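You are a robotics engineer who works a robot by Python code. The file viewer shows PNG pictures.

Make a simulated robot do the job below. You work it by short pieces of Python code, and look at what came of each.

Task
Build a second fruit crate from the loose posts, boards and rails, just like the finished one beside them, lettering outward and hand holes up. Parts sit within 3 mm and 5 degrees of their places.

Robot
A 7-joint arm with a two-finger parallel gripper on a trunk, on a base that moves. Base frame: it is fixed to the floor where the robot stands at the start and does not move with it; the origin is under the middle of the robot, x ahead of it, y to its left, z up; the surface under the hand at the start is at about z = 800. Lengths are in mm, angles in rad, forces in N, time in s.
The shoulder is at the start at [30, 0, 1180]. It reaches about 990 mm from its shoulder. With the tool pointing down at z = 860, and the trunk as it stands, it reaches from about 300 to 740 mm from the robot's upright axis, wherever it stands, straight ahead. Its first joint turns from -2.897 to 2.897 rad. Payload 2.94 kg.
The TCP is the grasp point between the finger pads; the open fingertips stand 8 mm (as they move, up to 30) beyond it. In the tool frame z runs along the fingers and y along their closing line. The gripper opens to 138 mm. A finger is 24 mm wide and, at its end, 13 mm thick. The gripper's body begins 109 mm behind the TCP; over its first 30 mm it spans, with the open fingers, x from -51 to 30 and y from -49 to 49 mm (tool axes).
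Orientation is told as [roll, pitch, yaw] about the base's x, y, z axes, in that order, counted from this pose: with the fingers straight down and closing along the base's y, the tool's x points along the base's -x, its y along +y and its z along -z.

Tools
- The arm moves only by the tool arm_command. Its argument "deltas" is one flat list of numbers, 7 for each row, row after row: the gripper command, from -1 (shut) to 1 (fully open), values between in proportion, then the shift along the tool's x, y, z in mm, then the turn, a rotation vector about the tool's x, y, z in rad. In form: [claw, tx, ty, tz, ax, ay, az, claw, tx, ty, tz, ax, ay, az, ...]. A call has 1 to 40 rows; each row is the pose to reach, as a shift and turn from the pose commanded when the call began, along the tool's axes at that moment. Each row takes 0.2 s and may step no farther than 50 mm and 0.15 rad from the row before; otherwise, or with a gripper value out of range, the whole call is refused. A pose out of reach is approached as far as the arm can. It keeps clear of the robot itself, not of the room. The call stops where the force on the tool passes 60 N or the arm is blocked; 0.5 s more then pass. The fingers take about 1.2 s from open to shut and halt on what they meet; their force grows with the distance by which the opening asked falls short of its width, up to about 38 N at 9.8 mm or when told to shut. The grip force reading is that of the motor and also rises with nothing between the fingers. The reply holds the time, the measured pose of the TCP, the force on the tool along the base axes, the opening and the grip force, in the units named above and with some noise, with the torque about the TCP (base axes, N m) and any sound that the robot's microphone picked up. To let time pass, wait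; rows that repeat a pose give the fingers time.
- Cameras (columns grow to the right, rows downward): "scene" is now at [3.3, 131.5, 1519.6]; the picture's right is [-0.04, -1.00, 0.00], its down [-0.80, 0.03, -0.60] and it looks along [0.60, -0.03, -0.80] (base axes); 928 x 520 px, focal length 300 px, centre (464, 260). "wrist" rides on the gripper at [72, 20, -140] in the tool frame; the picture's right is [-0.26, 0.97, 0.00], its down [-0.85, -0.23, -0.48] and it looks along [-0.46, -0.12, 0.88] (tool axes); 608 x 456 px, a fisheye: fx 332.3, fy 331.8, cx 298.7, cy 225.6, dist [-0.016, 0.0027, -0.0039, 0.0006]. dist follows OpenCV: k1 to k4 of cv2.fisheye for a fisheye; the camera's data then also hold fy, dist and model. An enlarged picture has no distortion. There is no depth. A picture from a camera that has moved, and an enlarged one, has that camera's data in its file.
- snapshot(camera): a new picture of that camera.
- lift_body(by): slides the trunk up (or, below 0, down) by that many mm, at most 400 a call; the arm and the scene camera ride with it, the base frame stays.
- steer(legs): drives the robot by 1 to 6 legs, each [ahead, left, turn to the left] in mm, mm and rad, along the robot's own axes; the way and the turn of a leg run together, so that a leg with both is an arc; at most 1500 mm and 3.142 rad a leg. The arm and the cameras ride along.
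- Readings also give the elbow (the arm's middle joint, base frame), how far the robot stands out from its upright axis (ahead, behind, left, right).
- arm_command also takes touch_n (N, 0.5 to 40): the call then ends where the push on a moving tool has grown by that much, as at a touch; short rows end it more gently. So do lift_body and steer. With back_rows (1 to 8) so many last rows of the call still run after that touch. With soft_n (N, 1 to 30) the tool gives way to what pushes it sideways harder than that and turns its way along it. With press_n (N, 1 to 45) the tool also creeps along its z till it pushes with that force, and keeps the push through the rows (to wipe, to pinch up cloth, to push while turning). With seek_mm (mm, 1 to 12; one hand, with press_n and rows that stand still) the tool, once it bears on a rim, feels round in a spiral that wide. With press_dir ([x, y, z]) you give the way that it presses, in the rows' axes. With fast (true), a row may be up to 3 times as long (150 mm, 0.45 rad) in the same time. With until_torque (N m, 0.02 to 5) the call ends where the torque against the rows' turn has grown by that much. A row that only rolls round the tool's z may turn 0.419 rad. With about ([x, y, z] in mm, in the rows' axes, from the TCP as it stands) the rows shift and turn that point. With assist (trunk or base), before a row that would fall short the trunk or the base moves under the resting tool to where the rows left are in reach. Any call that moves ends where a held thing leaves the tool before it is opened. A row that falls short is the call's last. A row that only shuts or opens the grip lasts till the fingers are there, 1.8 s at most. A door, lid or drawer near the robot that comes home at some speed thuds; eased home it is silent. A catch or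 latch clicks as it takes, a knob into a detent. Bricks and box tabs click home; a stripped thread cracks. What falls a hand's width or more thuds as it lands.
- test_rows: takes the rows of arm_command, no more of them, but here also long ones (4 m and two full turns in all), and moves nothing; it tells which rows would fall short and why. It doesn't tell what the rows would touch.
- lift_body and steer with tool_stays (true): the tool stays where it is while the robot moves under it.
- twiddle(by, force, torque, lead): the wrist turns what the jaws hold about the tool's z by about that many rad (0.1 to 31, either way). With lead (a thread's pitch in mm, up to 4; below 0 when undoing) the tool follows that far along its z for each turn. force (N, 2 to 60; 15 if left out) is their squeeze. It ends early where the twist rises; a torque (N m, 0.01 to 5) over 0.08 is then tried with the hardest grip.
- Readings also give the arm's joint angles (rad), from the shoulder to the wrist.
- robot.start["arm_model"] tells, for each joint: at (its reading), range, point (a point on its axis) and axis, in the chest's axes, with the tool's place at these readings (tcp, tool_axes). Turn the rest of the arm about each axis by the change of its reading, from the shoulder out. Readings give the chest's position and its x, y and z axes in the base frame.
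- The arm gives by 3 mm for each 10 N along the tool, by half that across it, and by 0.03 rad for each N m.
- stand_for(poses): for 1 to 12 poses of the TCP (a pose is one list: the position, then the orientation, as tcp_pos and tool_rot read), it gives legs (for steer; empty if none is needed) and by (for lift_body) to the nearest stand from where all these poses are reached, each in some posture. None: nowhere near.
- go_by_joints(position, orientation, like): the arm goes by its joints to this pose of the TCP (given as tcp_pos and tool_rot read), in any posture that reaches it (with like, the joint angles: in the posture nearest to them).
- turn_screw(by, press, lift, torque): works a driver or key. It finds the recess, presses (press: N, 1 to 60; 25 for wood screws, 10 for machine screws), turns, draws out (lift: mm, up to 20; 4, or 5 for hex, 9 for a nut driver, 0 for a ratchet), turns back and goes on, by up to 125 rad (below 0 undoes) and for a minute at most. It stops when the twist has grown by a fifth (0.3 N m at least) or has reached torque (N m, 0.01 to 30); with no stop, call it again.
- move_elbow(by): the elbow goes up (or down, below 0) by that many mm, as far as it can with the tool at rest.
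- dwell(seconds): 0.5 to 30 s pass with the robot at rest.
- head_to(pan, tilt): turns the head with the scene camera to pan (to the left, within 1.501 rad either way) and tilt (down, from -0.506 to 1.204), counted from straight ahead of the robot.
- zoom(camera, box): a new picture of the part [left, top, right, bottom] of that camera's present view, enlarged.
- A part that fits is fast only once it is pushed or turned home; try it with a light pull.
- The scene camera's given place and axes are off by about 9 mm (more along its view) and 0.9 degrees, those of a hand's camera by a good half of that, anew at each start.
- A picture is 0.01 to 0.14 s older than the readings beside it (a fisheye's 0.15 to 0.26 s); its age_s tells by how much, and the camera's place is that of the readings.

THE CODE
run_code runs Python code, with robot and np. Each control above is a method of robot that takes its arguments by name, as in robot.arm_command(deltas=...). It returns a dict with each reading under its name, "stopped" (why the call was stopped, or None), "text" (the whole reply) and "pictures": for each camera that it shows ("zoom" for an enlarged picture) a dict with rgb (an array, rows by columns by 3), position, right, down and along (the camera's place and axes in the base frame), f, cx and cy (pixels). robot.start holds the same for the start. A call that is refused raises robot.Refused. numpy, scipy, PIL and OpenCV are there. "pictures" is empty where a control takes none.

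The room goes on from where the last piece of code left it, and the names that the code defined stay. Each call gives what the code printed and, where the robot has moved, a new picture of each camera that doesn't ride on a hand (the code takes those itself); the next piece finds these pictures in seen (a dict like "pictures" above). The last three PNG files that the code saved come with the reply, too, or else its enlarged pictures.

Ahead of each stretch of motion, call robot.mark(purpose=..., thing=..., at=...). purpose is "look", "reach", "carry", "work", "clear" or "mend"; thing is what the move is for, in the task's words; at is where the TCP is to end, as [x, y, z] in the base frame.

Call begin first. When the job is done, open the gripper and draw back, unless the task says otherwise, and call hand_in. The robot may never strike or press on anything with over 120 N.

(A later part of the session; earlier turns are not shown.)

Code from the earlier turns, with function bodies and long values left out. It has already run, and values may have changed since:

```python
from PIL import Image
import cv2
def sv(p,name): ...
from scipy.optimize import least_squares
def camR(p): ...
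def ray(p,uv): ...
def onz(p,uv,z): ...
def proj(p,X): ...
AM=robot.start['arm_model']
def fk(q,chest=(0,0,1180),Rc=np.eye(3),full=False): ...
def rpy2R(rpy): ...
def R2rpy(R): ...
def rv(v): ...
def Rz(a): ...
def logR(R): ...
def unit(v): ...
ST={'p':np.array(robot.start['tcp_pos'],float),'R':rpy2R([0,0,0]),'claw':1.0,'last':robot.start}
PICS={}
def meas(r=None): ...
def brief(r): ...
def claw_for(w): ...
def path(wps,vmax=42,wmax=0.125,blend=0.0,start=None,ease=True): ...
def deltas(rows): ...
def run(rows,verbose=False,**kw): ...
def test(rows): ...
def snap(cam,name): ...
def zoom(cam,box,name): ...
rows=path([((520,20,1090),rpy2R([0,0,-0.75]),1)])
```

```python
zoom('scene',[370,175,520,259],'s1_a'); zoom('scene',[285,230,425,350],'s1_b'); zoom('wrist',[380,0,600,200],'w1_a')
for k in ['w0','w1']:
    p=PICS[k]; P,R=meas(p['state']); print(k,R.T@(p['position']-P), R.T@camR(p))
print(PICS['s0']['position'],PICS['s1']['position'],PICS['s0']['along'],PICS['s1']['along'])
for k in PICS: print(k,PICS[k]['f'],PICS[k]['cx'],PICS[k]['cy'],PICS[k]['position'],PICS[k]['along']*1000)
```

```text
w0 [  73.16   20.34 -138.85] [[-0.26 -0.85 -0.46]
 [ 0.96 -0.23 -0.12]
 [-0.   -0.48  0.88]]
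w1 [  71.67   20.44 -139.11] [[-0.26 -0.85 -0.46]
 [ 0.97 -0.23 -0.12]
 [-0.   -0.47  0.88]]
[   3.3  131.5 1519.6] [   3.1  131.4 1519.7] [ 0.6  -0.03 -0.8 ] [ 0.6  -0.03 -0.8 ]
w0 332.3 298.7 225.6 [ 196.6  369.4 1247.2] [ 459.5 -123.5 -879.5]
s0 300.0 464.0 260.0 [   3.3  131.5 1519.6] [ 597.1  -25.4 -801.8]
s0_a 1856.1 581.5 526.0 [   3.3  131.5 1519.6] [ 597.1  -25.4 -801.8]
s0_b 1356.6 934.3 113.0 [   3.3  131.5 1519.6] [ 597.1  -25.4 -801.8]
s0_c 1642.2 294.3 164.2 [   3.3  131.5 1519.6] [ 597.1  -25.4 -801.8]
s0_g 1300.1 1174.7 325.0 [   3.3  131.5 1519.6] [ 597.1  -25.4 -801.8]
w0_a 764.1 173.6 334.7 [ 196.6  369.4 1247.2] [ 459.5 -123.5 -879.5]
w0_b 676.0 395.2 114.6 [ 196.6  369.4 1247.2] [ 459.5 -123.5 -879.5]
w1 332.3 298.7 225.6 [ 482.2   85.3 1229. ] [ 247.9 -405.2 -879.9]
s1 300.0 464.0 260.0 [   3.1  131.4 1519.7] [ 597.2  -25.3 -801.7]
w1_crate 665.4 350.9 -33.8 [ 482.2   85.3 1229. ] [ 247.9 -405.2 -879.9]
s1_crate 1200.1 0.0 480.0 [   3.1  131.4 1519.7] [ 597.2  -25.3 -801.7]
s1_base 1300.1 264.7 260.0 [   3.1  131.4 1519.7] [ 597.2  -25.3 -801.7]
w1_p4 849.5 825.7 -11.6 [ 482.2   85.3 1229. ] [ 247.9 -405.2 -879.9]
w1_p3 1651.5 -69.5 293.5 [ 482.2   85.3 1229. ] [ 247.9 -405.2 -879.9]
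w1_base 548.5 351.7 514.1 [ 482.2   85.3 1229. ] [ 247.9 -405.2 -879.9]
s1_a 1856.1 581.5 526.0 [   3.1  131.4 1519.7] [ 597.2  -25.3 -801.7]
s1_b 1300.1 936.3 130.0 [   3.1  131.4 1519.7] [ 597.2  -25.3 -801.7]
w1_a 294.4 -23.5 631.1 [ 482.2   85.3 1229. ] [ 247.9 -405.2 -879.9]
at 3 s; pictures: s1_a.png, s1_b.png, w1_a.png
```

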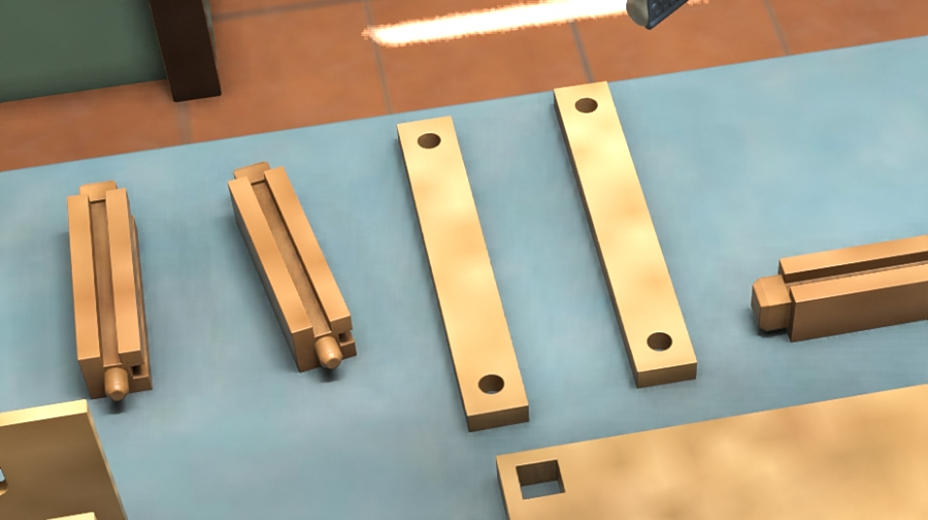

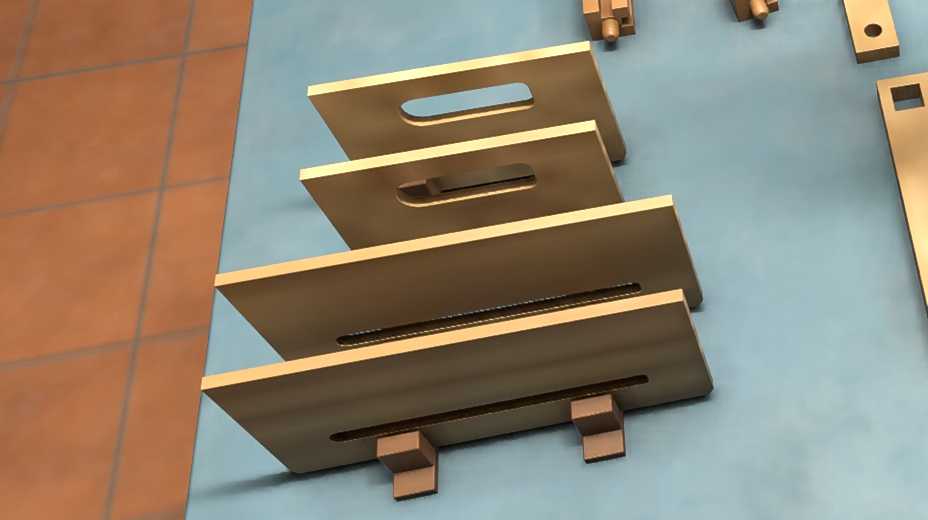

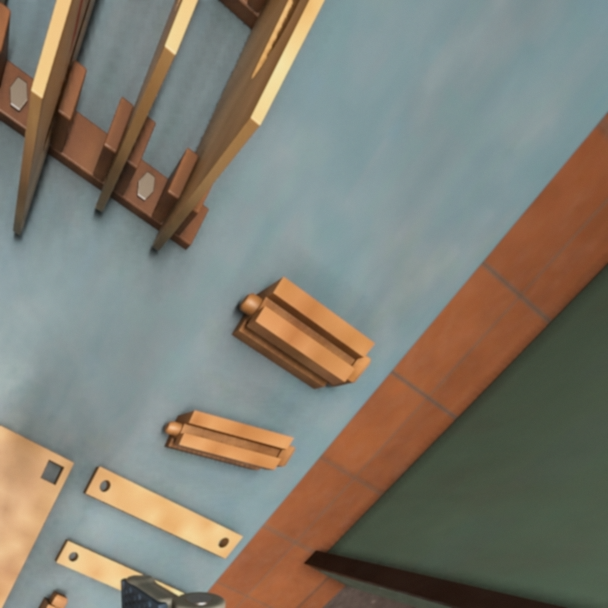

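```python
P=dict(zt=800.,T=12.,BW=230.,BL=306.,hx=92.,hy=130.,hs=21.,bx=485.,by=-15.,ba=0.165,
  RL=215.,RW=28.,RT=12.,r1x=712.,r1y=167.,r1a=0.17,r2x=738.,r2y=79.,r2a=0.16,
  LL=250.,EL=170.,BT=8.,BH=100.,bz=5.,
  PW=28.,PH=110.,GW=9.,GD=8.,TW=20.,TL=14.,TC=3.,PL=14.,PD=10.)
for i,(x,y) in enumerate([(340,376),(402,387),(465,398),(527,408)]): P[f'b{i+1}x']=x;P[f'b{i+1}y']=y;P[f'b{i+1}a']=0.168;P[f'b{i+1}l']=0.
for c in 'ws':
    for k in range(6): P[f'{c}c{k}']=0.
def iswrist(p): return p.get('cam')=='wrist' or p.get('model')=='fisheye'
def cal(p,P):
    c='w' if iswrist(p) else 's'; R=camR(p); q=dict(p)
    d=np.array([P[f'{c}c{k}'] for k in range(6)])
    q['position']=np.array(p['position'])+R@d[:3]; R2=R@rv(d[3:]/1000)
    q['right'],q['down'],q['along']=R2.T; return q
def pose(o,P):
    if o=='base': return np.array([P['bx'],P['by'],P['zt']+P['T']]),Rz(P['ba'])
    if o in('r1','r2'): return np.array([P[o+'x'],P[o+'y'],P['zt']+P['RT']]),Rz(P[o+'a'])
    if o in('b1','b2','b3','b4'): return np.array([P[o+'x'],P[o+'y'],P['zt']+P['bz']+P['BH']]),Rz(P[o+'a'])@rv([0,P[o+'l'],0])
    if o in('p1','p2','p3','p4'):  # x=a, y=b(up), z=to pin ; origin at the shoulder over the tenon
        a=P[o+'a']; z=np.array([np.cos(a),np.sin(a),0]); y=np.array([0,0,1.]); return np.array([P[o+'x'],P[o+'y'],P['zt']+P['PW']/2]),np.c_[np.cross(y,z),y,z]
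def W(o,loc,P): t,R=pose(o,P); return t+R@np.array(loc,float)
OBS=[]
def ob(pic,o,f,uv): OBS.append((pic,o,f,np.array(uv,float)))
bc=lambda sx,sy,b=0:(lambda P:[sx*P['BW']/2,sy*P['BL']/2,-b*P['T']])
hc=lambda sx,sy,ax,ay:(lambda P:[sx*P['hx']+ax*P['hs']/2,sy*P['hy']+ay*P['hs']/2,0])
for a,uv in [((1,1),(205,211)),((1,-1),(612,143)),((-1,1),(268,493)),((-1,1,1),(270,505))]: ob('s1_base','base',bc(*a),uv)
for h,L in [((1,1),[(218,217),(248,213),(253,236),(222,241)]),((1,-1),[(577,157),(605,153),(614,175),(586,180)]),((-1,1),[(273,449),(307,444),(313,472),(278,478)]),((-1,-1),[(676,372),(705,368),None,(686,400)])]:
    for a,uv in zip([(1,1),(1,-1),(-1,-1),(-1,1)],L):
        if uv: ob('s1_base','base',hc(*h,*a),uv)
for a,uv in [((-1,1),(195,29)),((1,1),(533,200)),((1,-1),(352,564)),((-1,-1),(98,476))]: ob('w1_base','base',bc(*a),uv)
for h,L in [((-1,1),[(205,52),(238,70),(229,109),(196,93)]),((1,1),[(487,194),(515,209),(500,241),(471,227)]),((1,-1),[(333,527),(355,536),(346,554),(324,546)]),((-1,-1),[(115,449),(141,458),(136,479),(110,470)])]:
    for a,uv in zip([(-1,1),(1,1),(1,-1),(-1,-1)],L): ob('w1_base','base',hc(*h,*a),uv)
for a,uv in [((-1,1),(107,87)),((1,1),(266,304)),((1,1,1),(270,292)),((-1,1,1),(118,77))]: ob('w0_b','base',bc(*a),uv)
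rc=lambda sx,sy,b=0:(lambda P:[sx*P['RL']/2,sy*P['RW']/2,-b*P['RT']])
rh=lambda sx:(lambda P:[sx*P['hx'],0,0])
for pic,o,L,H in [('w0_b','r1',[((-1,-1),(265,333)),((-1,1),(298,323)),((1,-1),(376,477)),((1,1),(403,468))],[(289,341),(382,463)]),
  ('w0_b','r2',[((-1,-1),(183,370)),((-1,1),(216,360)),((1,-1),(300,505)),((1,1),(325,497))],[(207,378),(304,492)]),
  ('s1_a','r1',[((1,1),(397,124)),((1,-1),(451,116)),((-1,1),(467,416)),((-1,-1),(528,406)),((-1,1,1),(470,432)),((-1,-1,1),(529,421))],[(491,384),(428.5,141)]),
  ('s1_a','r2',[((1,1),(554,89)),((1,-1),(607,81)),((-1,1),(636,373)),((-1,-1),(696,363)),((-1,1,1),(638,388)),((-1,-1,1),(696,378))],[(659,341),(586,105)]),
  ('w1_base','r1',[],[(591,243),None]),('w1_base','r2',[],[(532,375),None]),('w1_a','r1',[],[(105,486),(224,542)])]:
    for a,uv in L: ob(pic,o,rc(*a),uv)
    for s,uv in zip([-1,1],H):
        if uv: ob(pic,o,rh(s),uv)
def dc(o,sx,sy): return lambda P:[sx*P['BT']/2,sy*P['LL' if o in('b1','b2') else 'EL']/2,0]
for pic,o,L in [('s1_b','b1',[(203,390),(684,301),(201,378),(682,289)]),('s1_b','b2',[(217,286),(673,207),(215,275),(671,195)]),('s1_b','b3',[(301,180),(597,129),(300,170),(595,120)]),('s1_b','b4',[(308,95),(591,50),(307,87),(589,42)]),
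   ('w0_a','b1',[(561,93),(24,322),(565,108),(30,333)]),('w0_a','b2',[None,(86,420),None,(92,431)]),('w0_a','b3',[(528,370),(208,483),(531,382),(212,493)]),('w0_a','b4',[(554,464),(252,562),(556,475),(256,571)])]:
    for a,uv in zip([(-1,1),(-1,-1),(1,1),(1,-1)],L):
        if uv: ob(pic,o,dc(o,*a),uv)
# posts: top face outer corners
pc=lambda sx,sy,e:(lambda P:[sx*P['PW']/2,sy*P['PW']/2,e*P['PH']])
P.update(p1x=755.,p1y=360.,p1a=0.17+np.pi,p2x=765.,p2y=275.,p2a=0.34+np.pi,p3x=673.,p3y=-5.,p3a=-1.4)
for pic,o,L in [('s1_a','p1',[((-1,1,0),(67,196)),((1,1,0),(127,188)),((-1,1,1),(78,360)),((1,1,1),(141,350)),((-1,-1,1),(90,399)),((1,-1,1),(152,389))]),
  ('s1_a','p2',[((-1,1,0),(228,181)),((1,1,0),(283,166)),((-1,1,1),(291,332)),((1,1,1),(351,316)),((-1,-1,1),(299,372)),((1,-1,1),(356,355))]),
  ('s1_crate','p3',[((1,1,0),(127,304)),((-1,1,0),(135,331)),((-1,-1,0),(137,360)),((1,1,1),(270,285)),((-1,1,1),(280,311)),((-1,-1,1),(274,338))]),
  ('w1_p3','p3',[((-1,-1,0),(311,99)),((-1,1,0),(333,143)),((1,1,0),(441,186)),((-1,-1,1),(123,439)),((-1,1,1),(134,497)),((1,1,1),(231,533))])]:
    for a,uv in L: ob(pic,o,pc(*a),uv)
PRI={**{f'wc{k}':(0,4 if k<3 else 7) for k in range(6)},**{f'sc{k}':(0,7 if k<3 else 11) for k in range(6)}}
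def fitpts(keys):
    def res(x):
        Q=dict(P);Q.update(zip(keys,x)); C={k:cal(PICS[k],Q) for k in set(o[0] for o in OBS)}
        e=[proj(C[pic],W(o,f(Q),Q))[0]-uv for pic,o,f,uv in OBS]
        return np.r_[np.ravel(e),[(Q[k]-m)/s for k,(m,s) in PRI.items() if k in keys]]
    s=least_squares(res,[P[k] for k in keys],loss='soft_l1',x_scale='jac'); P.update(zip(keys,s.x))
    sd=np.sqrt(np.diag(np.linalg.pinv(s.jac.T@s.jac)))
    print(' '.join(f'{k}={v:.3f}±{d:.2f}' for k,v,d in zip(keys,s.x,sd))); e=s.fun[:2*len(OBS)].reshape(-1,2)
    print('rms',np.sqrt((e**2).mean()));print([(OBS[i][0],OBS[i][1],OBS[i][3],e[i]) for i in range(len(OBS)) if np.abs(e[i]).max()>2.2])
keys=[k for k in P if k not in('bz','GW','GD','TW','TL','TC','PL','PD','b1l','b2l','b3l','b4l')]
fitpts(keys)
```

```text
zt=794.629±8.70 T=17.358±0.85 BW=225.938±1.97 BL=307.275±2.65 hx=94.181±0.81 hy=134.805±1.14 hs=20.925±0.27 bx=486.525±4.24 by=-19.692±3.36 ba=0.165±0.01 RL=224.952±2.03 RW=31.874±0.46 RT=12.559±0.55 r1x=716.295±6.54 r1y=169.658±5.22 r1a=0.181±0.01 r2x=742.037±6.56 r2y=78.899±5.10 r2a=0.165±0.01 LL=251.478±2.17 EL=170.275±1.50 BT=7.006±0.27 BH=121.530±1.98 PW=31.793±0.32 PH=121.299±1.09 b1x=323.010±4.44 b1y=378.036±4.57 b1a=0.169±0.01 b2x=384.841±4.87 b2y=388.847±4.84 b2a=0.166±0.01 b3x=447.059±5.31 b3y=398.803±5.10 b3a=0.169±0.01 b4x=508.898±5.78 b4y=409.370±5.40 b4a=0.165±0.01 wc0=-1.506±4.29 wc1=-0.116±3.48 wc2=6.123±7.49 wc3=-0.116±1.49 wc4=-5.463±3.92 wc5=-6.500±5.80 sc0=6.309±3.02 sc1=-13.136±4.37 sc2=-26.497±6.61 sc3=-17.144±1.92 sc4=-6.995±4.33 sc5=0.889±5.27 p1x=755.632±7.42 p1y=367.935±6.31 p1a=3.305±0.01 p2x=766.496±7.25 p2y=281.268±5.94 p2a=3.487±0.01 p3x=672.931±5.85 p3y=-5.753±4.52 p3a=-1.396±0.01
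rms 0.8397598214265636
[('w0_b', 'r1', array([298., 323.]), array([-2.63, -0.91])), ('w0_b', 'r2', array([216., 360.]), array([-3.74,  0.21])), ('s1_b', 'b2', array([217., 286.]), array([-2.8 , -0.05])), ('s1_crate', 'p3', array([127., 304.]), array([0.96, 2.75])), ('s1_crate', 'p3', array([135., 331.]), array([3.66, 3.57])), ('s1_crate', 'p3', array([270., 285.]), array([-2.53, -1.19]))]
at 3 s; pictures: none, as the robot has not moved
```

```python
from scipy.ndimage import map_coordinates, gaussian_filter
P.update(GW=9.,GD=8.,TW=20.,TL=16.,TC=2.5,TCL=5.,RH=12.,CH=5.,PD=10.,PL=13.,bz=6.)
def loop(pts): return [(pts[i],pts[(i+1)%len(pts)]) for i in range(len(pts))]
def rect(cx,cy,a,b,z): return [(cx+a,cy+b,z),(cx-a,cy+b,z),(cx-a,cy-b,z),(cx+a,cy-b,z)]
def prism(A,B): return loop(A)+loop(B)+list(zip(A,B))
def circ(cx,cy,r,z,n=16):
    r=r*1.013
    return loop([(cx+r*np.cos(t),cy+r*np.sin(t),z) for t in np.arange(n)*2*np.pi/n])
def kind(o): return {'ba':'base'}.get(o[:2]) or {'r':'rail','p':'post'}.get(o[0]) or ('long' if o[1] in '12' else 'end')
def model(o,P):
    k=kind(o)
    if k=='base':
        a,b,T,h=P['BW']/2,P['BL']/2,P['T'],P['hs']/2
        E=prism(rect(0,0,a,b,0),rect(0,0,a,b,-T))
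        for sx in(1,-1):
            for sy in(1,-1): E+=loop(rect(sx*P['hx'],sy*P['hy'],h,h,0))
        B=[(-a,a,-b,b,-T,0)]
    elif k=='rail':
        a,b,T=P['RL']/2,P['RW']/2,P['RT']
        E=prism(rect(0,0,a,b,0),rect(0,0,a,b,-T))+circ(P['hx'],0,P['RH']/2,0)+circ(-P['hx'],0,P['RH']/2,0); B=[(-a,a,-b,b,-T,0)]
    elif k in('long','end'):
        a,b,H,c=P['BT']/2,P['LL' if k=='long' else 'EL']/2,P['BH'],P['CH']
        f=lambda x:[(x,b,0),(x,-b,0),(x,-b,-H+c),(x,-b+c,-H),(x,b-c,-H),(x,b,-H+c)]
        E=prism(f(a),f(-a)); B=[(-a,a,-b,b,-H+c,0),(-a,a,-b+c,b-c,-H,0)]
    else:
        w,g,d,H=P['PW']/2,P['GW']/2,P['PW']/2-P['GD'],P['PH']
        pl=[(-w,-w),(w,-w),(w,-g),(d,-g),(d,g),(w,g),(w,w),(g,w),(g,d),(-g,d),(-g,w),(-w,w)]
        E=prism([(x,y,0) for x,y in pl],[(x,y,H) for x,y in pl])
        t=P['TW']/2; t2=t-P['TC']; z1=-P['TL']+P['TCL']; z2=-P['TL']
        E+=list(zip(rect(0,0,t,t,0),rect(0,0,t,t,z1)))+prism(rect(0,0,t,t,z1),rect(0,0,t2,t2,z2))
        r=P['PD']/2*0.9
        B=[(-w,d,-w,d,0,H),(-w,w,-w,-g,0,H),(-w,-g,-w,w,0,H),(g,w,g,w,0,H),(-t,t,-t,t,z1,0),(-t2,t2,-t2,t2,z2,0),(-(t+t2)/2,(t+t2)/2,-(t+t2)/2,(t+t2)/2,(z1+z2)/2,0),(-r,r,-r,r,H,H+P['PL'])]
    return np.array(E,float),np.array(B,float)
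POSE={}   # overrides: name -> function(P,pic)
def opose(o,P,pic=None): return POSE[o](P,pic) if o in POSE else pose(o,P)
def hidden(c,X,objs,P,pic):
    hid=np.zeros(len(X),bool)
    for o in objs:
        t,R=opose(o,P,pic); B=model(o,P)[1]; c0=(c-t)@R; D=(X-c)@R; D[np.abs(D)<1e-9]=1e-9
        for b in B:
            lo=b[0::2]+0.04;hi=b[1::2]-0.04; t1=(lo-c0)/D;t2=(hi-c0)/D
            tn=np.minimum(t1,t2).max(1);tf=np.maximum(t1,t2).min(1); hid|=(tn<tf)&(tn<1)&(tf>0)
    return hid
def woodmask(rgb):
    f=gaussian_filter(rgb.astype(float),(0.7,0.7,0)); return (f[...,0]>f[...,2]*1.35+4)&(f[...,0]>f[...,1]*1.08)
def samples(name,objs,P,occ=None,step=6,sep=3.0):
    p=cal(PICS[name],P); H,Wd=p['rgb'].shape[:2]; S=[]
    for o in objs:
        E=model(o,P)[0]; t,R=opose(o,P,name)
        for i,e in enumerate(E):
            X=t+e@R.T
            if ((X-p['position'])@p['along']).min()<15: continue
            uv=proj(p,X); L=np.linalg.norm(uv[1]-uv[0]); n=int(min(max(L/step,1),90))
            if L<2: continue
            for s in (np.arange(n)+.5)/n: S.append((o,i,s,*(X[0]+s*(X[1]-X[0])),*unit(X[1]-X[0])))
    if not S: return []
    X=np.array([s[3:6] for s in S]);D=np.array([s[6:9] for s in S]); uv=proj(p,X); tg=proj(p,X+D*.1)-uv; tg/=np.linalg.norm(tg,axis=1)[:,None]
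    ok=(uv[:,0]>8)&(uv[:,0]<Wd-8)&(uv[:,1]>8)&(uv[:,1]<H-8)&~hidden(p['position'],X,occ or objs,P,name)
    idx=np.where(ok)[0]; out=[]
    eid=np.array([hash((s[0],s[1])) for s in S])
    for i in idx:
        d=uv[idx]-uv[i]; al=d@tg[i]; nn=d@[-tg[i,1],tg[i,0]]
        m=(np.abs(al)<step*0.8)&(eid[idx]!=eid[i])&(np.abs(tg[idx]@tg[i])>0.95)&(np.abs(nn)>0.8)
        gap=np.abs(nn[m]).min() if m.any() else 99
        out.append((S[i][0],S[i][1],S[i][2],uv[i],np.array([-tg[i,1],tg[i,0]]),gap))
    return out
MASK={}
def measure(name,objs,P,rng=5,occ=None,thr=5,sep=3.5):
    p=PICS[name]
    if '_f' not in p: p['_f']=gaussian_filter(p['rgb'].astype(np.float32),(0.6,0.6,0)); p['_w']=woodmask(p['rgb'])
    out=[]
    for o,i,s,uv,n,gap in samples(name,objs,P,occ):
        if gap<sep: continue
        if any(cv2.pointPolygonTest(np.array(m,np.float32),(float(uv[0]),float(uv[1])),False)>=0 for m in MASK.get(name,[])): continue
        r=min(rng,gap*0.5); ts=np.arange(-r-1.5,r+1.51,0.25); tg=np.array([n[1],-n[0]])
        Q=uv+ts[:,None,None]*n+np.array([-1.5,0,1.5])[None,:,None]*tg
        pr=np.array([map_coordinates(p['_f'][...,c],[Q[...,1]-.5,Q[...,0]-.5],order=1,mode='nearest').mean(1) for c in range(3)])
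        g=np.linalg.norm(pr[:,6:]-pr[:,:-6],axis=0)/1.5; tt=ts[3:-3]
        j=np.argmax(g*np.exp(-.5*(tt/(r*1.5))**2))
        while 0<j<len(g)-1 and max(g[j-1],g[j+1])>g[j]: j+=1 if g[j+1]>g[j-1] else -1
        if j==0 or j==len(g)-1 or g[j]<thr: continue
        d=tt[j]+0.25*0.5*(g[j-1]-g[j+1])/(g[j-1]-2*g[j]+g[j+1]-1e-9)
        q=uv+d*n; a=[np.clip(np.round(q+k*n-.5).astype(int),0,[p['rgb'].shape[1]-1,p['rgb'].shape[0]-1]) for k in(-2.5,2.5)]
        if not(p['_w'][a[0][1],a[0][0]] or p['_w'][a[1][1],a[1][0]]): continue
        out.append((o,i,s,q,n))
    return out
def pack(M):
    G={}
    for o in set(m[0] for m in M):
        mm=[m for m in M if m[0]==o]; G[o]=(np.array([m[1] for m in mm]),np.array([m[2] for m in mm]),np.array([m[3] for m in mm]),np.array([m[4] for m in mm]))
    return G
def eres(Q,MS):
    out=[];mod={}
    for name,G in MS.items():
        p=cal(PICS[name],Q)
        for o,(i,s,q,n) in sorted(G.items()):
            k=kind(o)
            if k not in mod: mod[k]=model(o,Q)[0]
            E=mod[k]; t,R=opose(o,Q,name); X=t+(E[i,0]+(E[i,1]-E[i,0])*s[:,None])@R.T
            out.append((name,o,((proj(p,X)-q)*n).sum(1)))
    return out
def efit(views,keys,rngs=(6,3,2.5),pri=None,occ=None,extra=None,quiet=False,wt=0.6,thr=5):
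    pri={**PRI,**(pri or {})}
    for rng in rngs:
        MS={n:pack(measure(n,objs,P,rng,occ,thr)) for n,objs in views.items()}
        def res(x):
            Q=dict(P);Q.update(zip(keys,x)); e=np.concatenate([r[2] for r in eres(Q,MS)]); c=max(0.6,rng/5)
            e=np.sign(e)*c*np.sqrt(np.log1p((e/c)**2))
            return np.r_[e*wt,[(Q[k]-m)/s for k,(m,s) in pri.items() if k in keys],(extra(Q) if extra else [])]
        s=least_squares(res,[P[k] for k in keys],x_scale='jac',max_nfev=25); P.update(zip(keys,s.x))
    sd=np.sqrt(np.diag(np.linalg.pinv(s.jac.T@s.jac)))
    print(' '.join(f'{k}={v:.4f}±{d:.4f}' if d<0.01 else f'{k}={v:.2f}±{d:.2f}' for k,v,d in zip(keys,s.x,sd)))
    if not quiet: print(' '.join(f'{n}/{o}:{len(e)},{np.median(np.abs(e)):.2f}' for n,o,e in eres(P,MS)))
    return MS
def overlay(name,objs,fn='ov.png',occ=None,sc=1.5,box=None):
    im=cv2.resize(PICS[name]['rgb'],None,fx=sc,fy=sc,interpolation=cv2.INTER_CUBIC)
    for o,i,s,uv,n,gap in samples(name,objs,P,occ,step=4):
        cv2.circle(im,(int((uv[0]*sc-.5)*8),int((uv[1]*sc-.5)*8)),7,(0,255,0),-1,cv2.LINE_AA,3)
    if box: im=im[int(box[1]*sc):int(box[3]*sc),int(box[0]*sc):int(box[2]*sc)]
    Image.fromarray(im).save(fn)
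ALL=['base','r1','r2','b1','b2','b3','b4','p1','p2','p3']
MASK['w0_b']=[[(0,210),(80,140),(140,130),(182,215),(120,345),(40,495),(0,500)]]
MASK['s1_base']=[[(690,520),(725,250),(770,0),(928,0),(928,520)]]
VIEWS={'s1_base':['base','r1','r2','p2','p3'],'s1_a':['r1','r2','p1','p2','p3'],'s1_b':['b1','b2','b3','b4'],'s1_crate':['p3'],
 'w0_a':['b1','b2','b3','b4'],'w0_b':ALL,'w1_base':['base','r1','r2','p3'],'w1_p3':['p3'],'w1_a':['b3','b4','b2','p1','p2','r1']}
keys=[k for k in P if k not in('bz','PL','PD','CH')]
PRI.update({f'b{i}l':(0,0.02) for i in range(1,5)}); PRI.update(GD=(8,1),TC=(2.5,1),TCL=(5,1.5),TL=(16,2),zt=(800,10))
import time; t0=time.time()
MS=efit(VIEWS,keys,occ=ALL); print(time.time()-t0)
overlay('w1_p3',['p3'],'o1.png'); overlay('w0_b',ALL,'o2.png'); overlay('s1_a',ALL,'o3.png')
```

```text
zt=795.06±4.37 T=18.00±0.29 BW=225.33±1.47 BL=306.07±2.00 hx=93.57±0.62 hy=134.07±0.88 hs=21.02±0.24 bx=482.70±3.27 by=-21.35±2.40 ba=0.1660±0.0046 RL=223.37±1.50 RW=32.15±0.25 RT=13.45±0.24 r1x=711.01±4.91 r1y=167.09±3.83 r1a=0.1824±0.0047 r2x=736.60±4.97 r2y=76.91±3.69 r2a=0.1669±0.0048 LL=249.33±1.61 EL=168.73±1.10 BT=7.60±0.07 BH=120.92±0.83 PW=31.89±0.21 PH=120.73±0.81 GW=9.37±0.10 GD=7.89±0.16 TW=20.24±0.21 TL=16.24±0.19 TC=2.21±0.30 b1x=320.42±3.18 b1y=374.15±3.59 b1a=0.1682±0.0046 b1l=-0.0079±0.0024 b2x=381.87±3.50 b2y=384.50±3.77 b2a=0.1683±0.0046 b2l=-0.0011±0.0022 b3x=443.33±3.83 b3y=394.92±3.97 b3a=0.1682±0.0048 b3l=-0.0008±0.0028 b4x=504.66±4.18 b4y=405.30±4.18 b4a=0.1693±0.0049 b4l=-0.0056±0.0039 wc0=-4.73±3.46 wc1=-1.36±2.69 wc2=7.77±3.13 wc3=0.39±0.56 wc4=-7.71±2.25 wc5=-7.47±4.01 sc0=8.75±2.00 sc1=-10.71±2.51 sc2=-23.53±3.11 sc3=-17.20±0.83 sc4=-7.17±2.89 sc5=0.65±3.68 p1x=750.48±5.47 p1y=364.50±4.72 p1a=3.3084±0.0049 p2x=761.10±5.38 p2y=278.39±4.41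 p2a=3.4918±0.0049 p3x=667.83±4.46 p3y=-7.02±3.24 p3a=-1.3977±0.0046 TCL=3.93±0.18 RH=12.95±0.23
s1_base/base:239,0.06 s1_base/p2:83,0.11 s1_base/p3:139,0.24 s1_base/r1:54,0.08 s1_base/r2:58,0.12 s1_a/p1:100,0.14 s1_a/p2:128,0.13 s1_a/p3:132,0.24 s1_a/r1:108,0.08 s1_a/r2:132,0.05 s1_b/b1:209,0.09 s1_b/b2:164,0.09 s1_b/b3:104,0.14 s1_b/b4:65,0.05 s1_crate/p3:127,0.21 w0_a/b1:207,0.21 w0_a/b2:215,0.09 w0_a/b3:145,0.19 w0_a/b4:130,0.12 w0_b/b1:96,0.17 w0_b/b2:122,0.13 w0_b/b3:77,0.19 w0_b/b4:58,0.16 w0_b/base:146,0.25 w0_b/p1:68,0.21 w0_b/p2:126,0.24 w0_b/p3:78,0.34 w0_b/r1:128,0.22 w0_b/r2:126,0.22 w1_base/base:324,0.09 w1_base/p3:166,0.23 w1_base/r1:37,0.22 w1_base/r2:50,0.16 w1_p3/p3:510,0.17 w1_a/b2:76,0.20 w1_a/b3:70,0.12 w1_a/b4:90,0.08 w1_a/p1:168,0.23 w1_a/p2:60,0.16 w1_a/r1:102,0.19
27.113921403884888
at 3 s; pictures: o1.png, o2.png, o3.png
```

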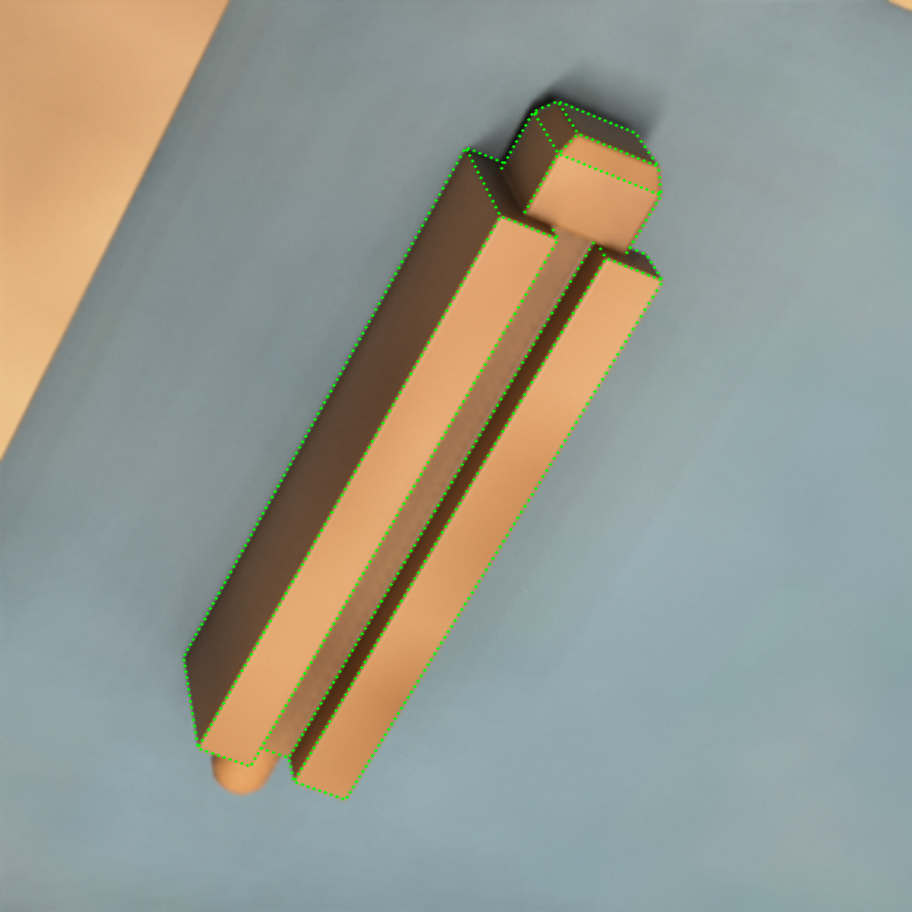

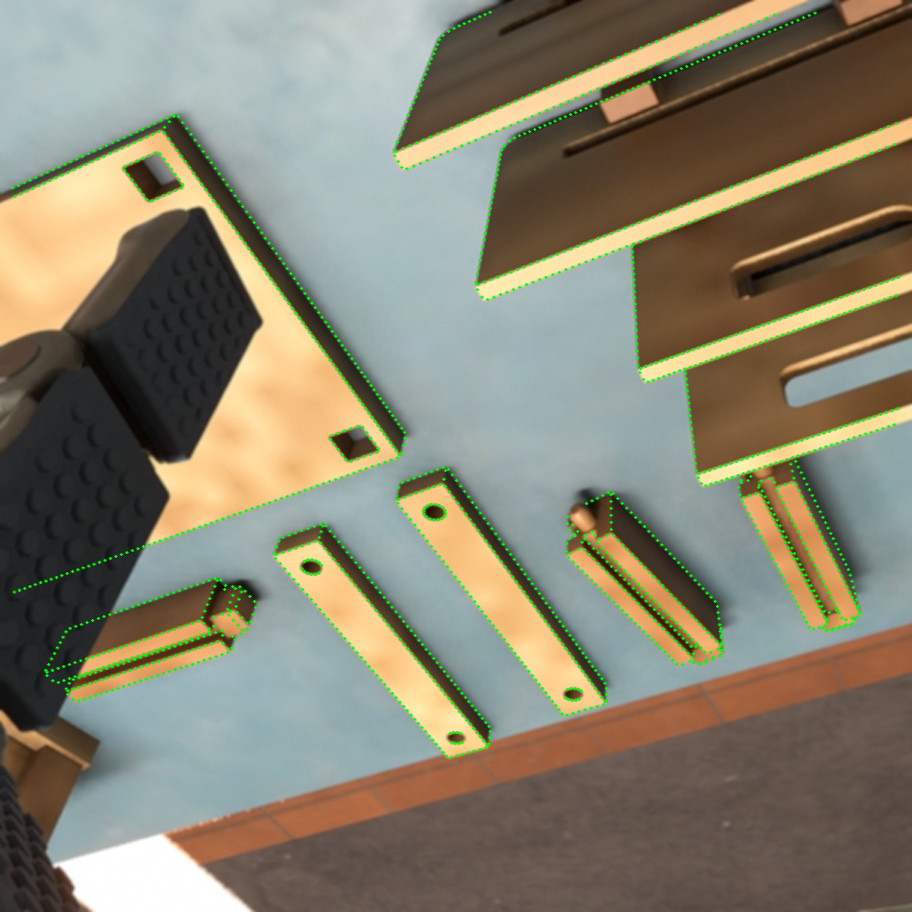

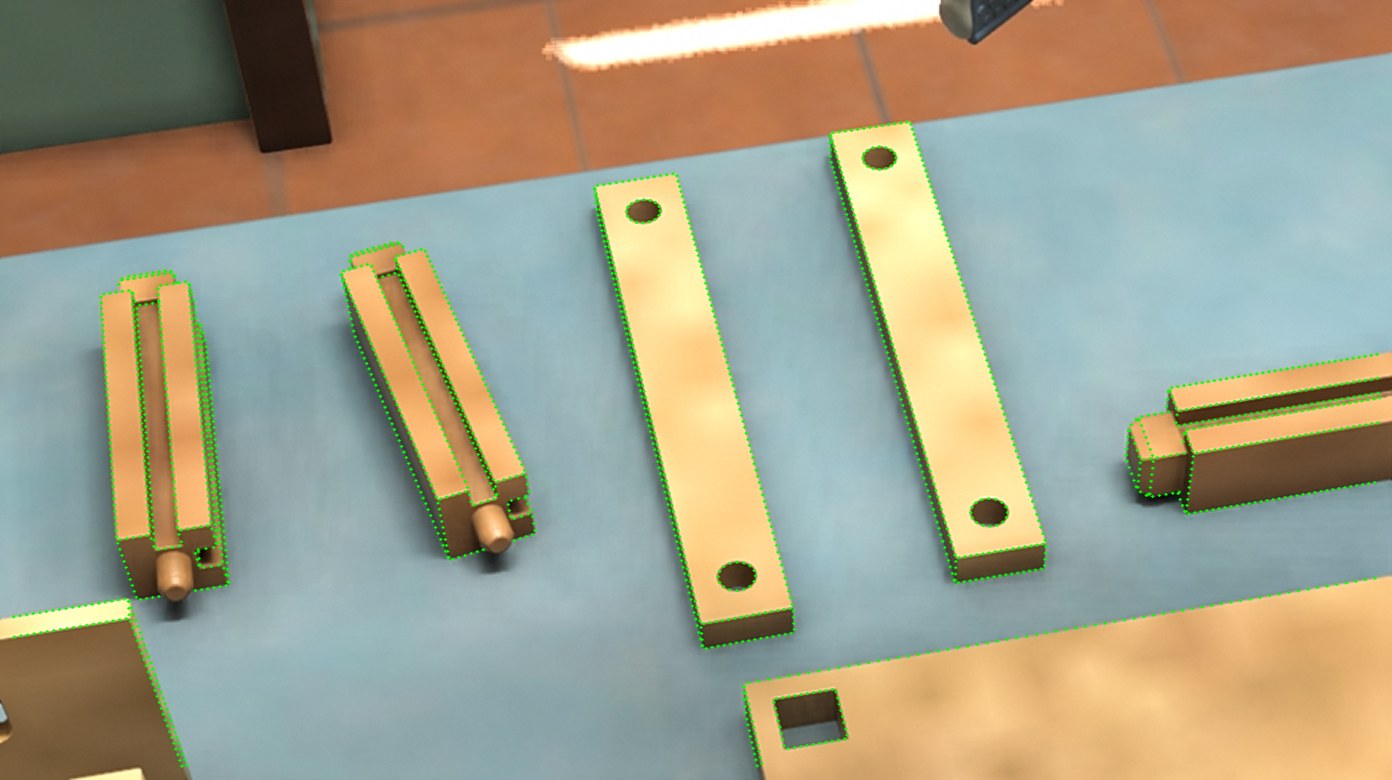

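```python
c=cal(PICS['w1_crate'],P); zt=P['zt']
for n,uv,z in [('base n',(138,81),zt+18),('base f',(521,133),zt+18),('pin nl',(103,248),zt+152),('pin fl',(530,300),zt+152),('pin nr',(105,418),zt+152),('pin fr',(459,455),zt+152),('rail',(77,225),zt+152),('rail',(563,285),zt+152),('board',(140,227),zt+138),('board',(505,270),zt+138)]:
    print(n,onz(c,uv,z))
A=onz(c,(103,248),zt+152);B=onz(c,(530,300),zt+152); ca=np.arctan2(*(B-A)[1::-1]); cc=(A+B)/2+Rz(ca)@[0,-93.6,0]; print(cc,ca)
CR=(cc,ca)
# hand as points (tool frame)
def boxpts(x0,x1,y0,y1,z0,z1,st=8):
    g=np.array(np.meshgrid(*[np.linspace(a,b,max(2,int((b-a)/st)+1)) for a,b in((x0,x1),(y0,y1),(z0,z1))])).reshape(3,-1).T
    m=(np.isclose(g,[x0,y0,z0])|np.isclose(g,[x1,y1,z1])).any(1); return g[m]
def handpts(w):
    cyl=np.array([[r*np.cos(t),r*np.sin(t),z] for z,r in [(z,47) for z in range(-250,-175,12)]+[(z,58) for z in range(-330,-250,12)] for t in np.arange(24)*np.pi/12])
    ext=8+100*(np.sqrt(1-((w/2-6.5)/100)**2)-0.78)
    f=[]
    for s in(1,-1):
        for (y0,y1,z0,z1) in[(w/2,w/2+14,ext-28,ext),(w/2,w/2+26,ext-85,ext-28),(w/4,max(49,w/2+26),-109,ext-85)]:
            b=boxpts(-13,13,y0,y1,z0,z1,6); b[:,1]*=s; f.append(b)
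    return dict(body=boxpts(-51,32,-50,50,-180,-109),cam=boxpts(52,105,0,48,-178,-122),wrist=cyl,fing=np.vstack(f))
def boxdist(X,t,R,b):
    L=(X-t)@R; d=np.maximum(np.array(b[0::2])-L,L-np.array(b[1::2])); return np.linalg.norm(np.maximum(d,0),axis=1)+np.minimum(d.max(1),0)
CORN={'NL':(-1,1),'NR':(-1,-1),'FR':(1,-1),'FL':(1,1)}
CYAW={'NL':-np.pi/2,'NR':0,'FR':np.pi/2,'FL':np.pi}
def cornerpose(c,P):
    sx,sy=CORN[c]; return W('base',[sx*P['hx'],sy*P['hy'],0],P),Rz(P['ba']+CYAW[c])
def obstacles(posts=(),skip=()):
    O={'table':(np.array([0,0,P['zt']]),np.eye(3),(200,1000,-900,700,-50,0)),'crate':(CR[0],Rz(CR[1]),(-153,153,-113,113,-152,0))}
    for o in ALL:
        if o in skip: continue
        t,R=opose(o,P); B=model(o,P)[1]; O[o]=(t,R,(B[:,0].min(),B[:,1].max(),B[:,2].min(),B[:,3].max(),B[:,4].min(),B[:,5].max()))
    for c in posts: O[c]=(*cornerpose(c,P),(-16,16,-16,16,0,121)); O[c+'pin']=(*cornerpose(c,P),(-6,6,-6,6,0,136))
    return O
def clear(p,R,w,O,n=4,extra=None):
    H=handpts(w); 
    if extra is not None: H['held']=extra
    out=[(round(float(boxdist(p+X@R.T,*o).min()),1),k,on) for k,X in H.items() for on,o in O.items()]
    return sorted(out)[:n]
def postgrasp(th,h=60.):
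    """tool pose in the post's frame: fingers lean to the pin end by th, camera on the tenon side"""
    z=np.array([0,-np.cos(th),-np.sin(th)]); x=np.array([0,np.sin(th),-np.cos(th)]); R=np.c_[x,np.cross(z,x),z]
    up=29.5*np.cos(th)+12*np.sin(th)+3-16
    return np.array([0,up,h+up*np.tan(th)]),R
def comp(A,B): return A[0]+A[1]@B[0],A[1]@B[1]
def inv(A): return -A[1].T@A[0],A[1].T
QR=np.array(AM['range']); CH0=np.array([-1.7,-1.0,1179.8])
def ik(p,R,q0,it=60):
    q=np.array(q0,float)
    def f(q):
        a,b=fk(q,CH0); return np.r_[a-p,logR(b@R.T)*300,(q-q0)*0.5]
    s=least_squares(f,np.clip(q,QR[:,0]+.021,QR[:,1]-.021),bounds=(QR[:,0]+.02,QR[:,1]-.02),max_nfev=it); return s.x,np.linalg.norm(s.fun[:6])
def track(rows,q0,show=True):
    q=np.array(q0,float); Qs=[];E=[]
    for p,R,c in rows: q,e=ik(p,R,q); Qs.append(q);E.append(e)
    Qs=np.array(Qs)
    if show: print(' maxerr %.1f'%max(E),'end q',q,'elbow',fk(q,CH0,full=True)[2][3],'margin',np.minimum(Qs-QR[:,0],QR[:,1]-Qs).min(0))
    return q
for th in(18,22,26,30):
  for h in (60,70):
    G=postgrasp(np.radians(th),h); g=comp(pose('p3',P),G); pl=comp(cornerpose('FR',P),G)
    print(th,h,clear(*g,60,obstacles(skip=['p3']),3),clear(*pl,60,obstacles(skip=['p3']),2))
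```

```text
base n [ 506.01 -283.13  813.06]
base f [ 787.32 -164.77  813.06]
pin nl [ 530.64 -294.55  947.06]
pin fl [ 779.71 -190.77  947.06]
pin nr [ 603.11 -470.3   947.06]
pin fr [ 852.87 -365.82  947.06]
rail [ 509.78 -283.96  947.06]
rail [ 787.6  -168.09  947.06]
board [ 545.49 -282.53  933.06]
board [ 762.15 -189.83  933.06]
[ 691.17 -329.06  947.06] 0.39477747865647383
18 60 [(4.8, 'fing', 'table'), (21.6, 'fing', 'base'), (27.3, 'body', 'crate')] [(3.9, 'cam', 'base'), (21.9, 'cam', 'table')]
18 70 [(4.8, 'fing', 'table'), (17.7, 'body', 'crate'), (21.6, 'fing', 'base')] [(13.9, 'cam', 'base'), (31.9, 'cam', 'table')]
22 60 [(4.7, 'fing', 'table'), (15.3, 'body', 'crate'), (21.1, 'fing', 'base')] [(16.0, 'cam', 'base'), (34.0, 'cam', 'table')]
22 70 [(4.7, 'fing', 'table'), (7.3, 'body', 'crate'), (21.1, 'fing', 'base')] [(26.0, 'cam', 'base'), (44.0, 'cam', 'table')]
26 60 [(4.5, 'body', 'crate'), (4.6, 'fing', 'table'), (20.6, 'fing', 'base')] [(28.3, 'cam', 'base'), (45.5, 'fing', 'base')]
26 70 [(-1.8, 'body', 'crate'), (4.6, 'fing', 'table'), (20.6, 'fing', 'base')] [(38.3, 'cam', 'base'), (48.0, 'fing', 'crate')]
30 60 [(-4.6, 'body', 'crate'), (4.4, 'fing', 'table'), (13.1, 'wrist', 'crate')] [(40.8, 'cam', 'base'), (45.9, 'fing', 'base')]
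30 70 [(-10.2, 'body', 'crate'), (4.4, 'fing', 'table'), (13.1, 'wrist', 'crate')] [(47.8, 'fing', 'crate'), (50.8, 'cam', 'base')]
at 3 s; pictures: none, as the robot has not moved
```

```python
def back(g,d): return g[0]-g[1][:,2]*d,g[1]
def up(g,d): return g[0]+[0,0,d],g[1]
qn=np.array(ST['last']['joint angles'])
G3=postgrasp(np.radians(23),62); g=comp(pose('p3',P),G3); pl=comp(cornerpose('FR',P),G3)
print(g[0],R2rpy(g[1]),pl[0],R2rpy(pl[1]))
s=(ST['p'],ST['R'],1)
def seg(s,q,wps,name):
    rows=path([(w[0],w[1],0) for w in wps],start=s); print(name,len(rows),end=''); q=track(rows,q); return rows[-1],q
s,q=seg(s,qn,[up(g,100),g],'pick3')
s,q=seg(s,q,[up(g,100),up(pl,60),pl],'FR')
P.update(p4x=415.,p4y=-360.,p4a=-1.4)
G=postgrasp(np.radians(38),62)
for o,cn in [('p4','NR'),('p2','NL'),('p1','FL')]:
    g=comp(pose(o,P),G); pl2=comp(cornerpose(cn,P),G)
    s,q=seg(s,q,[up(s,150),up(g,150),g],'pick'+o); s,q=seg(s,q,[up(g,150),up(pl2,100),pl2],cn)
```

```text
[679.89 -75.97 829.85] [ 0.   0.4 -1.4] [ 578.56 -141.23  883.06] [-0.   -1.17  0.17]
pick3 11 maxerr 0.0 end q [0.31 1.44 0.16 0.57 0.21 1.32 1.06] elbow [ 374.35 -104.89 1194.47] margin [2.55 0.62 2.38 0.53 2.65 0.63 1.92]
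FR 23 maxerr 0.0 end q [ 0.73  1.03  0.19  2.14 -0.73 -1.07 -0.15] elbow [ 276.2  -213.46 1335.26] margin [2.12 0.65 2.23 0.34 2.13 0.62 1.91]
pickp4 28 maxerr 75.4 end q [ 0.53  1.67 -1.38  0.92 -1.57 -1.92  2.98] elbow [ 319.4  -211.3  1137.38] margin [1.91 0.39 1.13 0.28 0.33 0.02 0.02]
NR 21 maxerr 74.6 end q [-0.83  1.01 -0.7   2.24 -0.98  0.38  2.72] elbow [ 260.77  218.33 1348.96] margin [1.92 0.36 0.7  0.12 1.03 0.02 0.02]
pickp2 26 maxerr 0.0 end q [-0.32  1.06  0.07  1.54  0.4  -0.13  2.71] elbow [ 342.04  105.5  1324.67] margin [2.   1.   1.79 0.26 1.88 1.24 0.27]
NL 21 maxerr 0.0 end q [-0.46  1.15 -0.37  1.35  0.31  1.62  2.97] elbow [ 340.16  140.08 1296.42] margin [2.31 0.91 2.15 0.95 2.42 0.28 0.02]
pickp1 22 maxerr 0.0 end q [-0.94  1.23 -0.56  1.35  1.03  0.13  2.86] elbow [ 249.81  269.39 1272.46] margin [1.78 0.83 1.69 1.12 1.83 0.19 0.02]
FL 25 maxerr 142.2 end q [-0.18  1.11 -0.55  1.85  1.57  1.44  2.98] elbow [ 361.28   43.04 1313.77] margin [1.7  0.78 1.2  0.66 1.29 0.28 0.02]
at 3 s; pictures: none, as the robot has not moved
```

```python
g=comp(pose('p3',P),G3); a=up(g,85)
rows=path([(a[0],a[1],claw_for(62))]); test(rows)
robot.mark(purpose='reach',thing='post',at=[float(x) for x in g[0]])
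r=run(rows,verbose=True)
snap('wrist','w2');
```

```text
every row is in reach
t: 5.2
tcp_pos: [680.0, -75.5, 913.6]
tool_rot: [-0.001, 0.401, -1.399]
ft_force: [-0.1, 0.3, -0.6]
ft_torque: [-0.02, -0.02, 0.04]
width: 61.6
finger_force: 0.0
joint angles: [0.319, 1.258, 0.166, 0.689, 0.209, 1.372, 1.084]
elbow: [366.3, -105.5, 1256.8]
joints allow a turn about the tool's z of: [2.094, -4.363]
trunk travel left (down, up): [-400.0, 54.0]
robot x, y, heading: [-1.8, 4.2, 0.0]
stands out: [744.0, 283.0, 283.0, 283.0]
chest position: [-0.4, -0.3, 1179.0]
chest axes: [[1.0, 0.0, -0.0001], [0.0, 1.0, -0.0001], [0.0001, 0.0001, 1.0]]
head pan, tilt: [-0.042, 0.93]
  err [ 0.11  0.47 -1.25] [-0.58  0.83 -0.93] mrad
at 5 s; pictures: scene, w2.png
```

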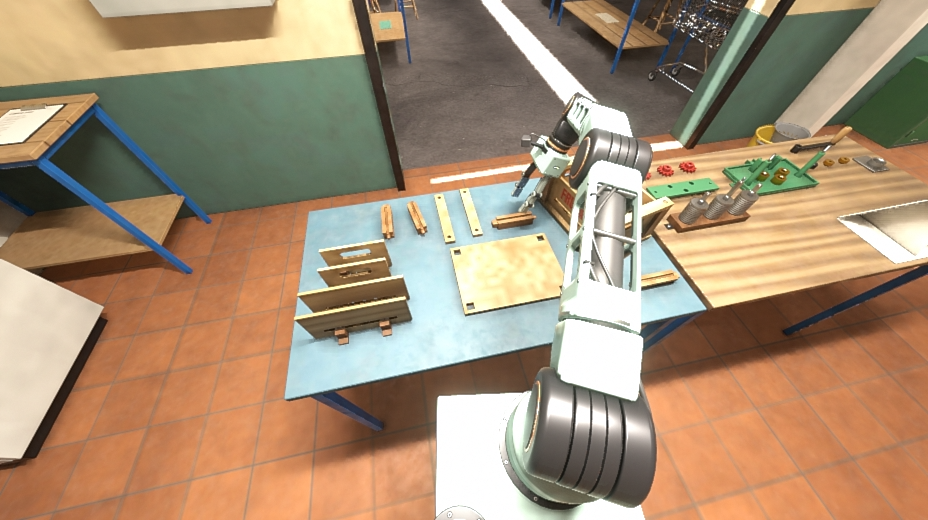

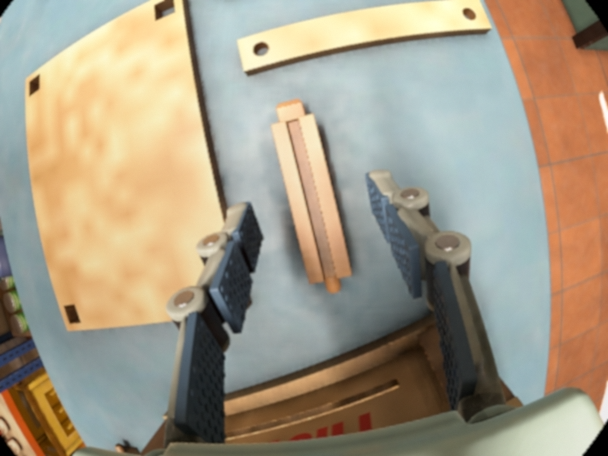

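```python
PICS['s2']=seen['scene']; PICS['s2']['state']=ST['last']
zoom('wrist',[140,0,500,340],'w2_a'); zoom('wrist',[20,20,240,340],'w2_b')
zoom('scene',[440,200,580,320],'s2_base')
zoom('wrist',[210,90,420,300],'w2_p3')
zoom('scene',[485,125,590,235],'s2_g')
zoom('scene',[600,245,720,315],'s2_p4');
```

```text
at 5 s; pictures: w2_p3.png, s2_g.png, s2_p4.png
```

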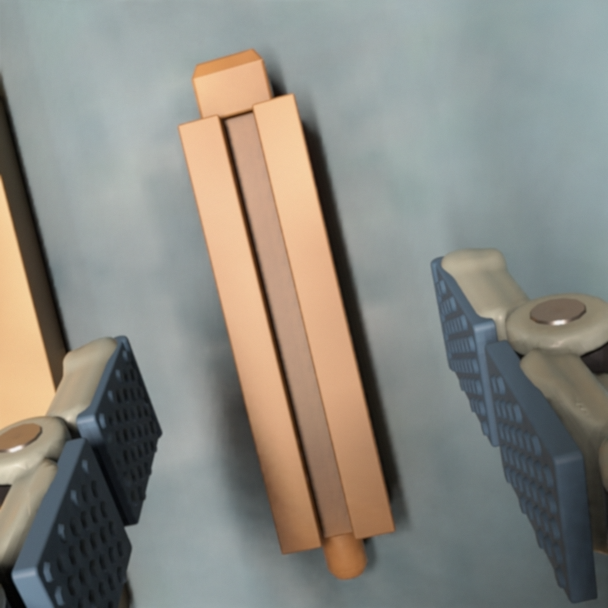

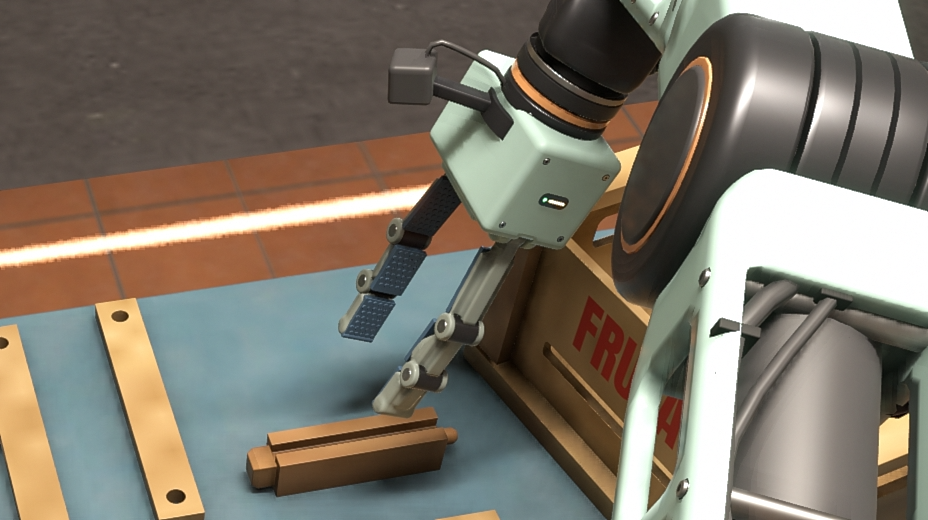

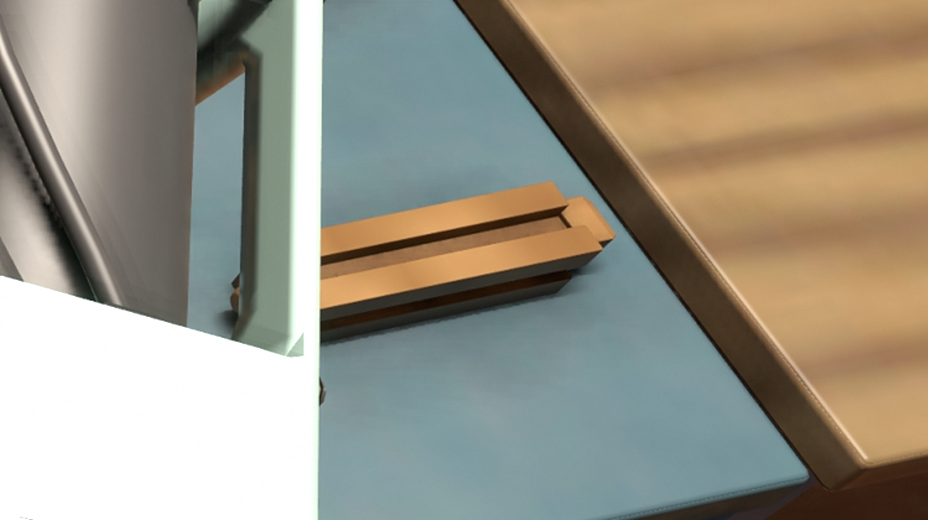

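```python
c=cal(PICS['s2_p4'],P); A=onz(c,(553,182),zt+32); B=onz(c,(602,249),zt+32); A2=onz(c,(322,229),zt+32); print(A,B,A2)
P.update(p4x=(A+B)[0]/2,p4y=(A+B)[1]/2,p4a=np.arctan2(*(A2-A)[1::-1])); ALL.append('p4')
MASK['s2_p4']=[[(0,0),(328,0),(328,520),(0,520)]]; MASK['s2_base']=MASK['s1_base']
MASK['s2_base']=[[(690,520),(715,250),(760,0),(928,0),(928,520)]]
overlay('w2_p3',ALL,'o1.png'); overlay('w2_a',ALL,'o2.png');overlay('w2_b',ALL,'o3.png')
```

```text
[ 453.7  -486.3   827.06] [ 423.   -491.26  827.06] [ 436.31 -389.51  827.06]
at 5 s; pictures: o1.png, o2.png, o3.png
```

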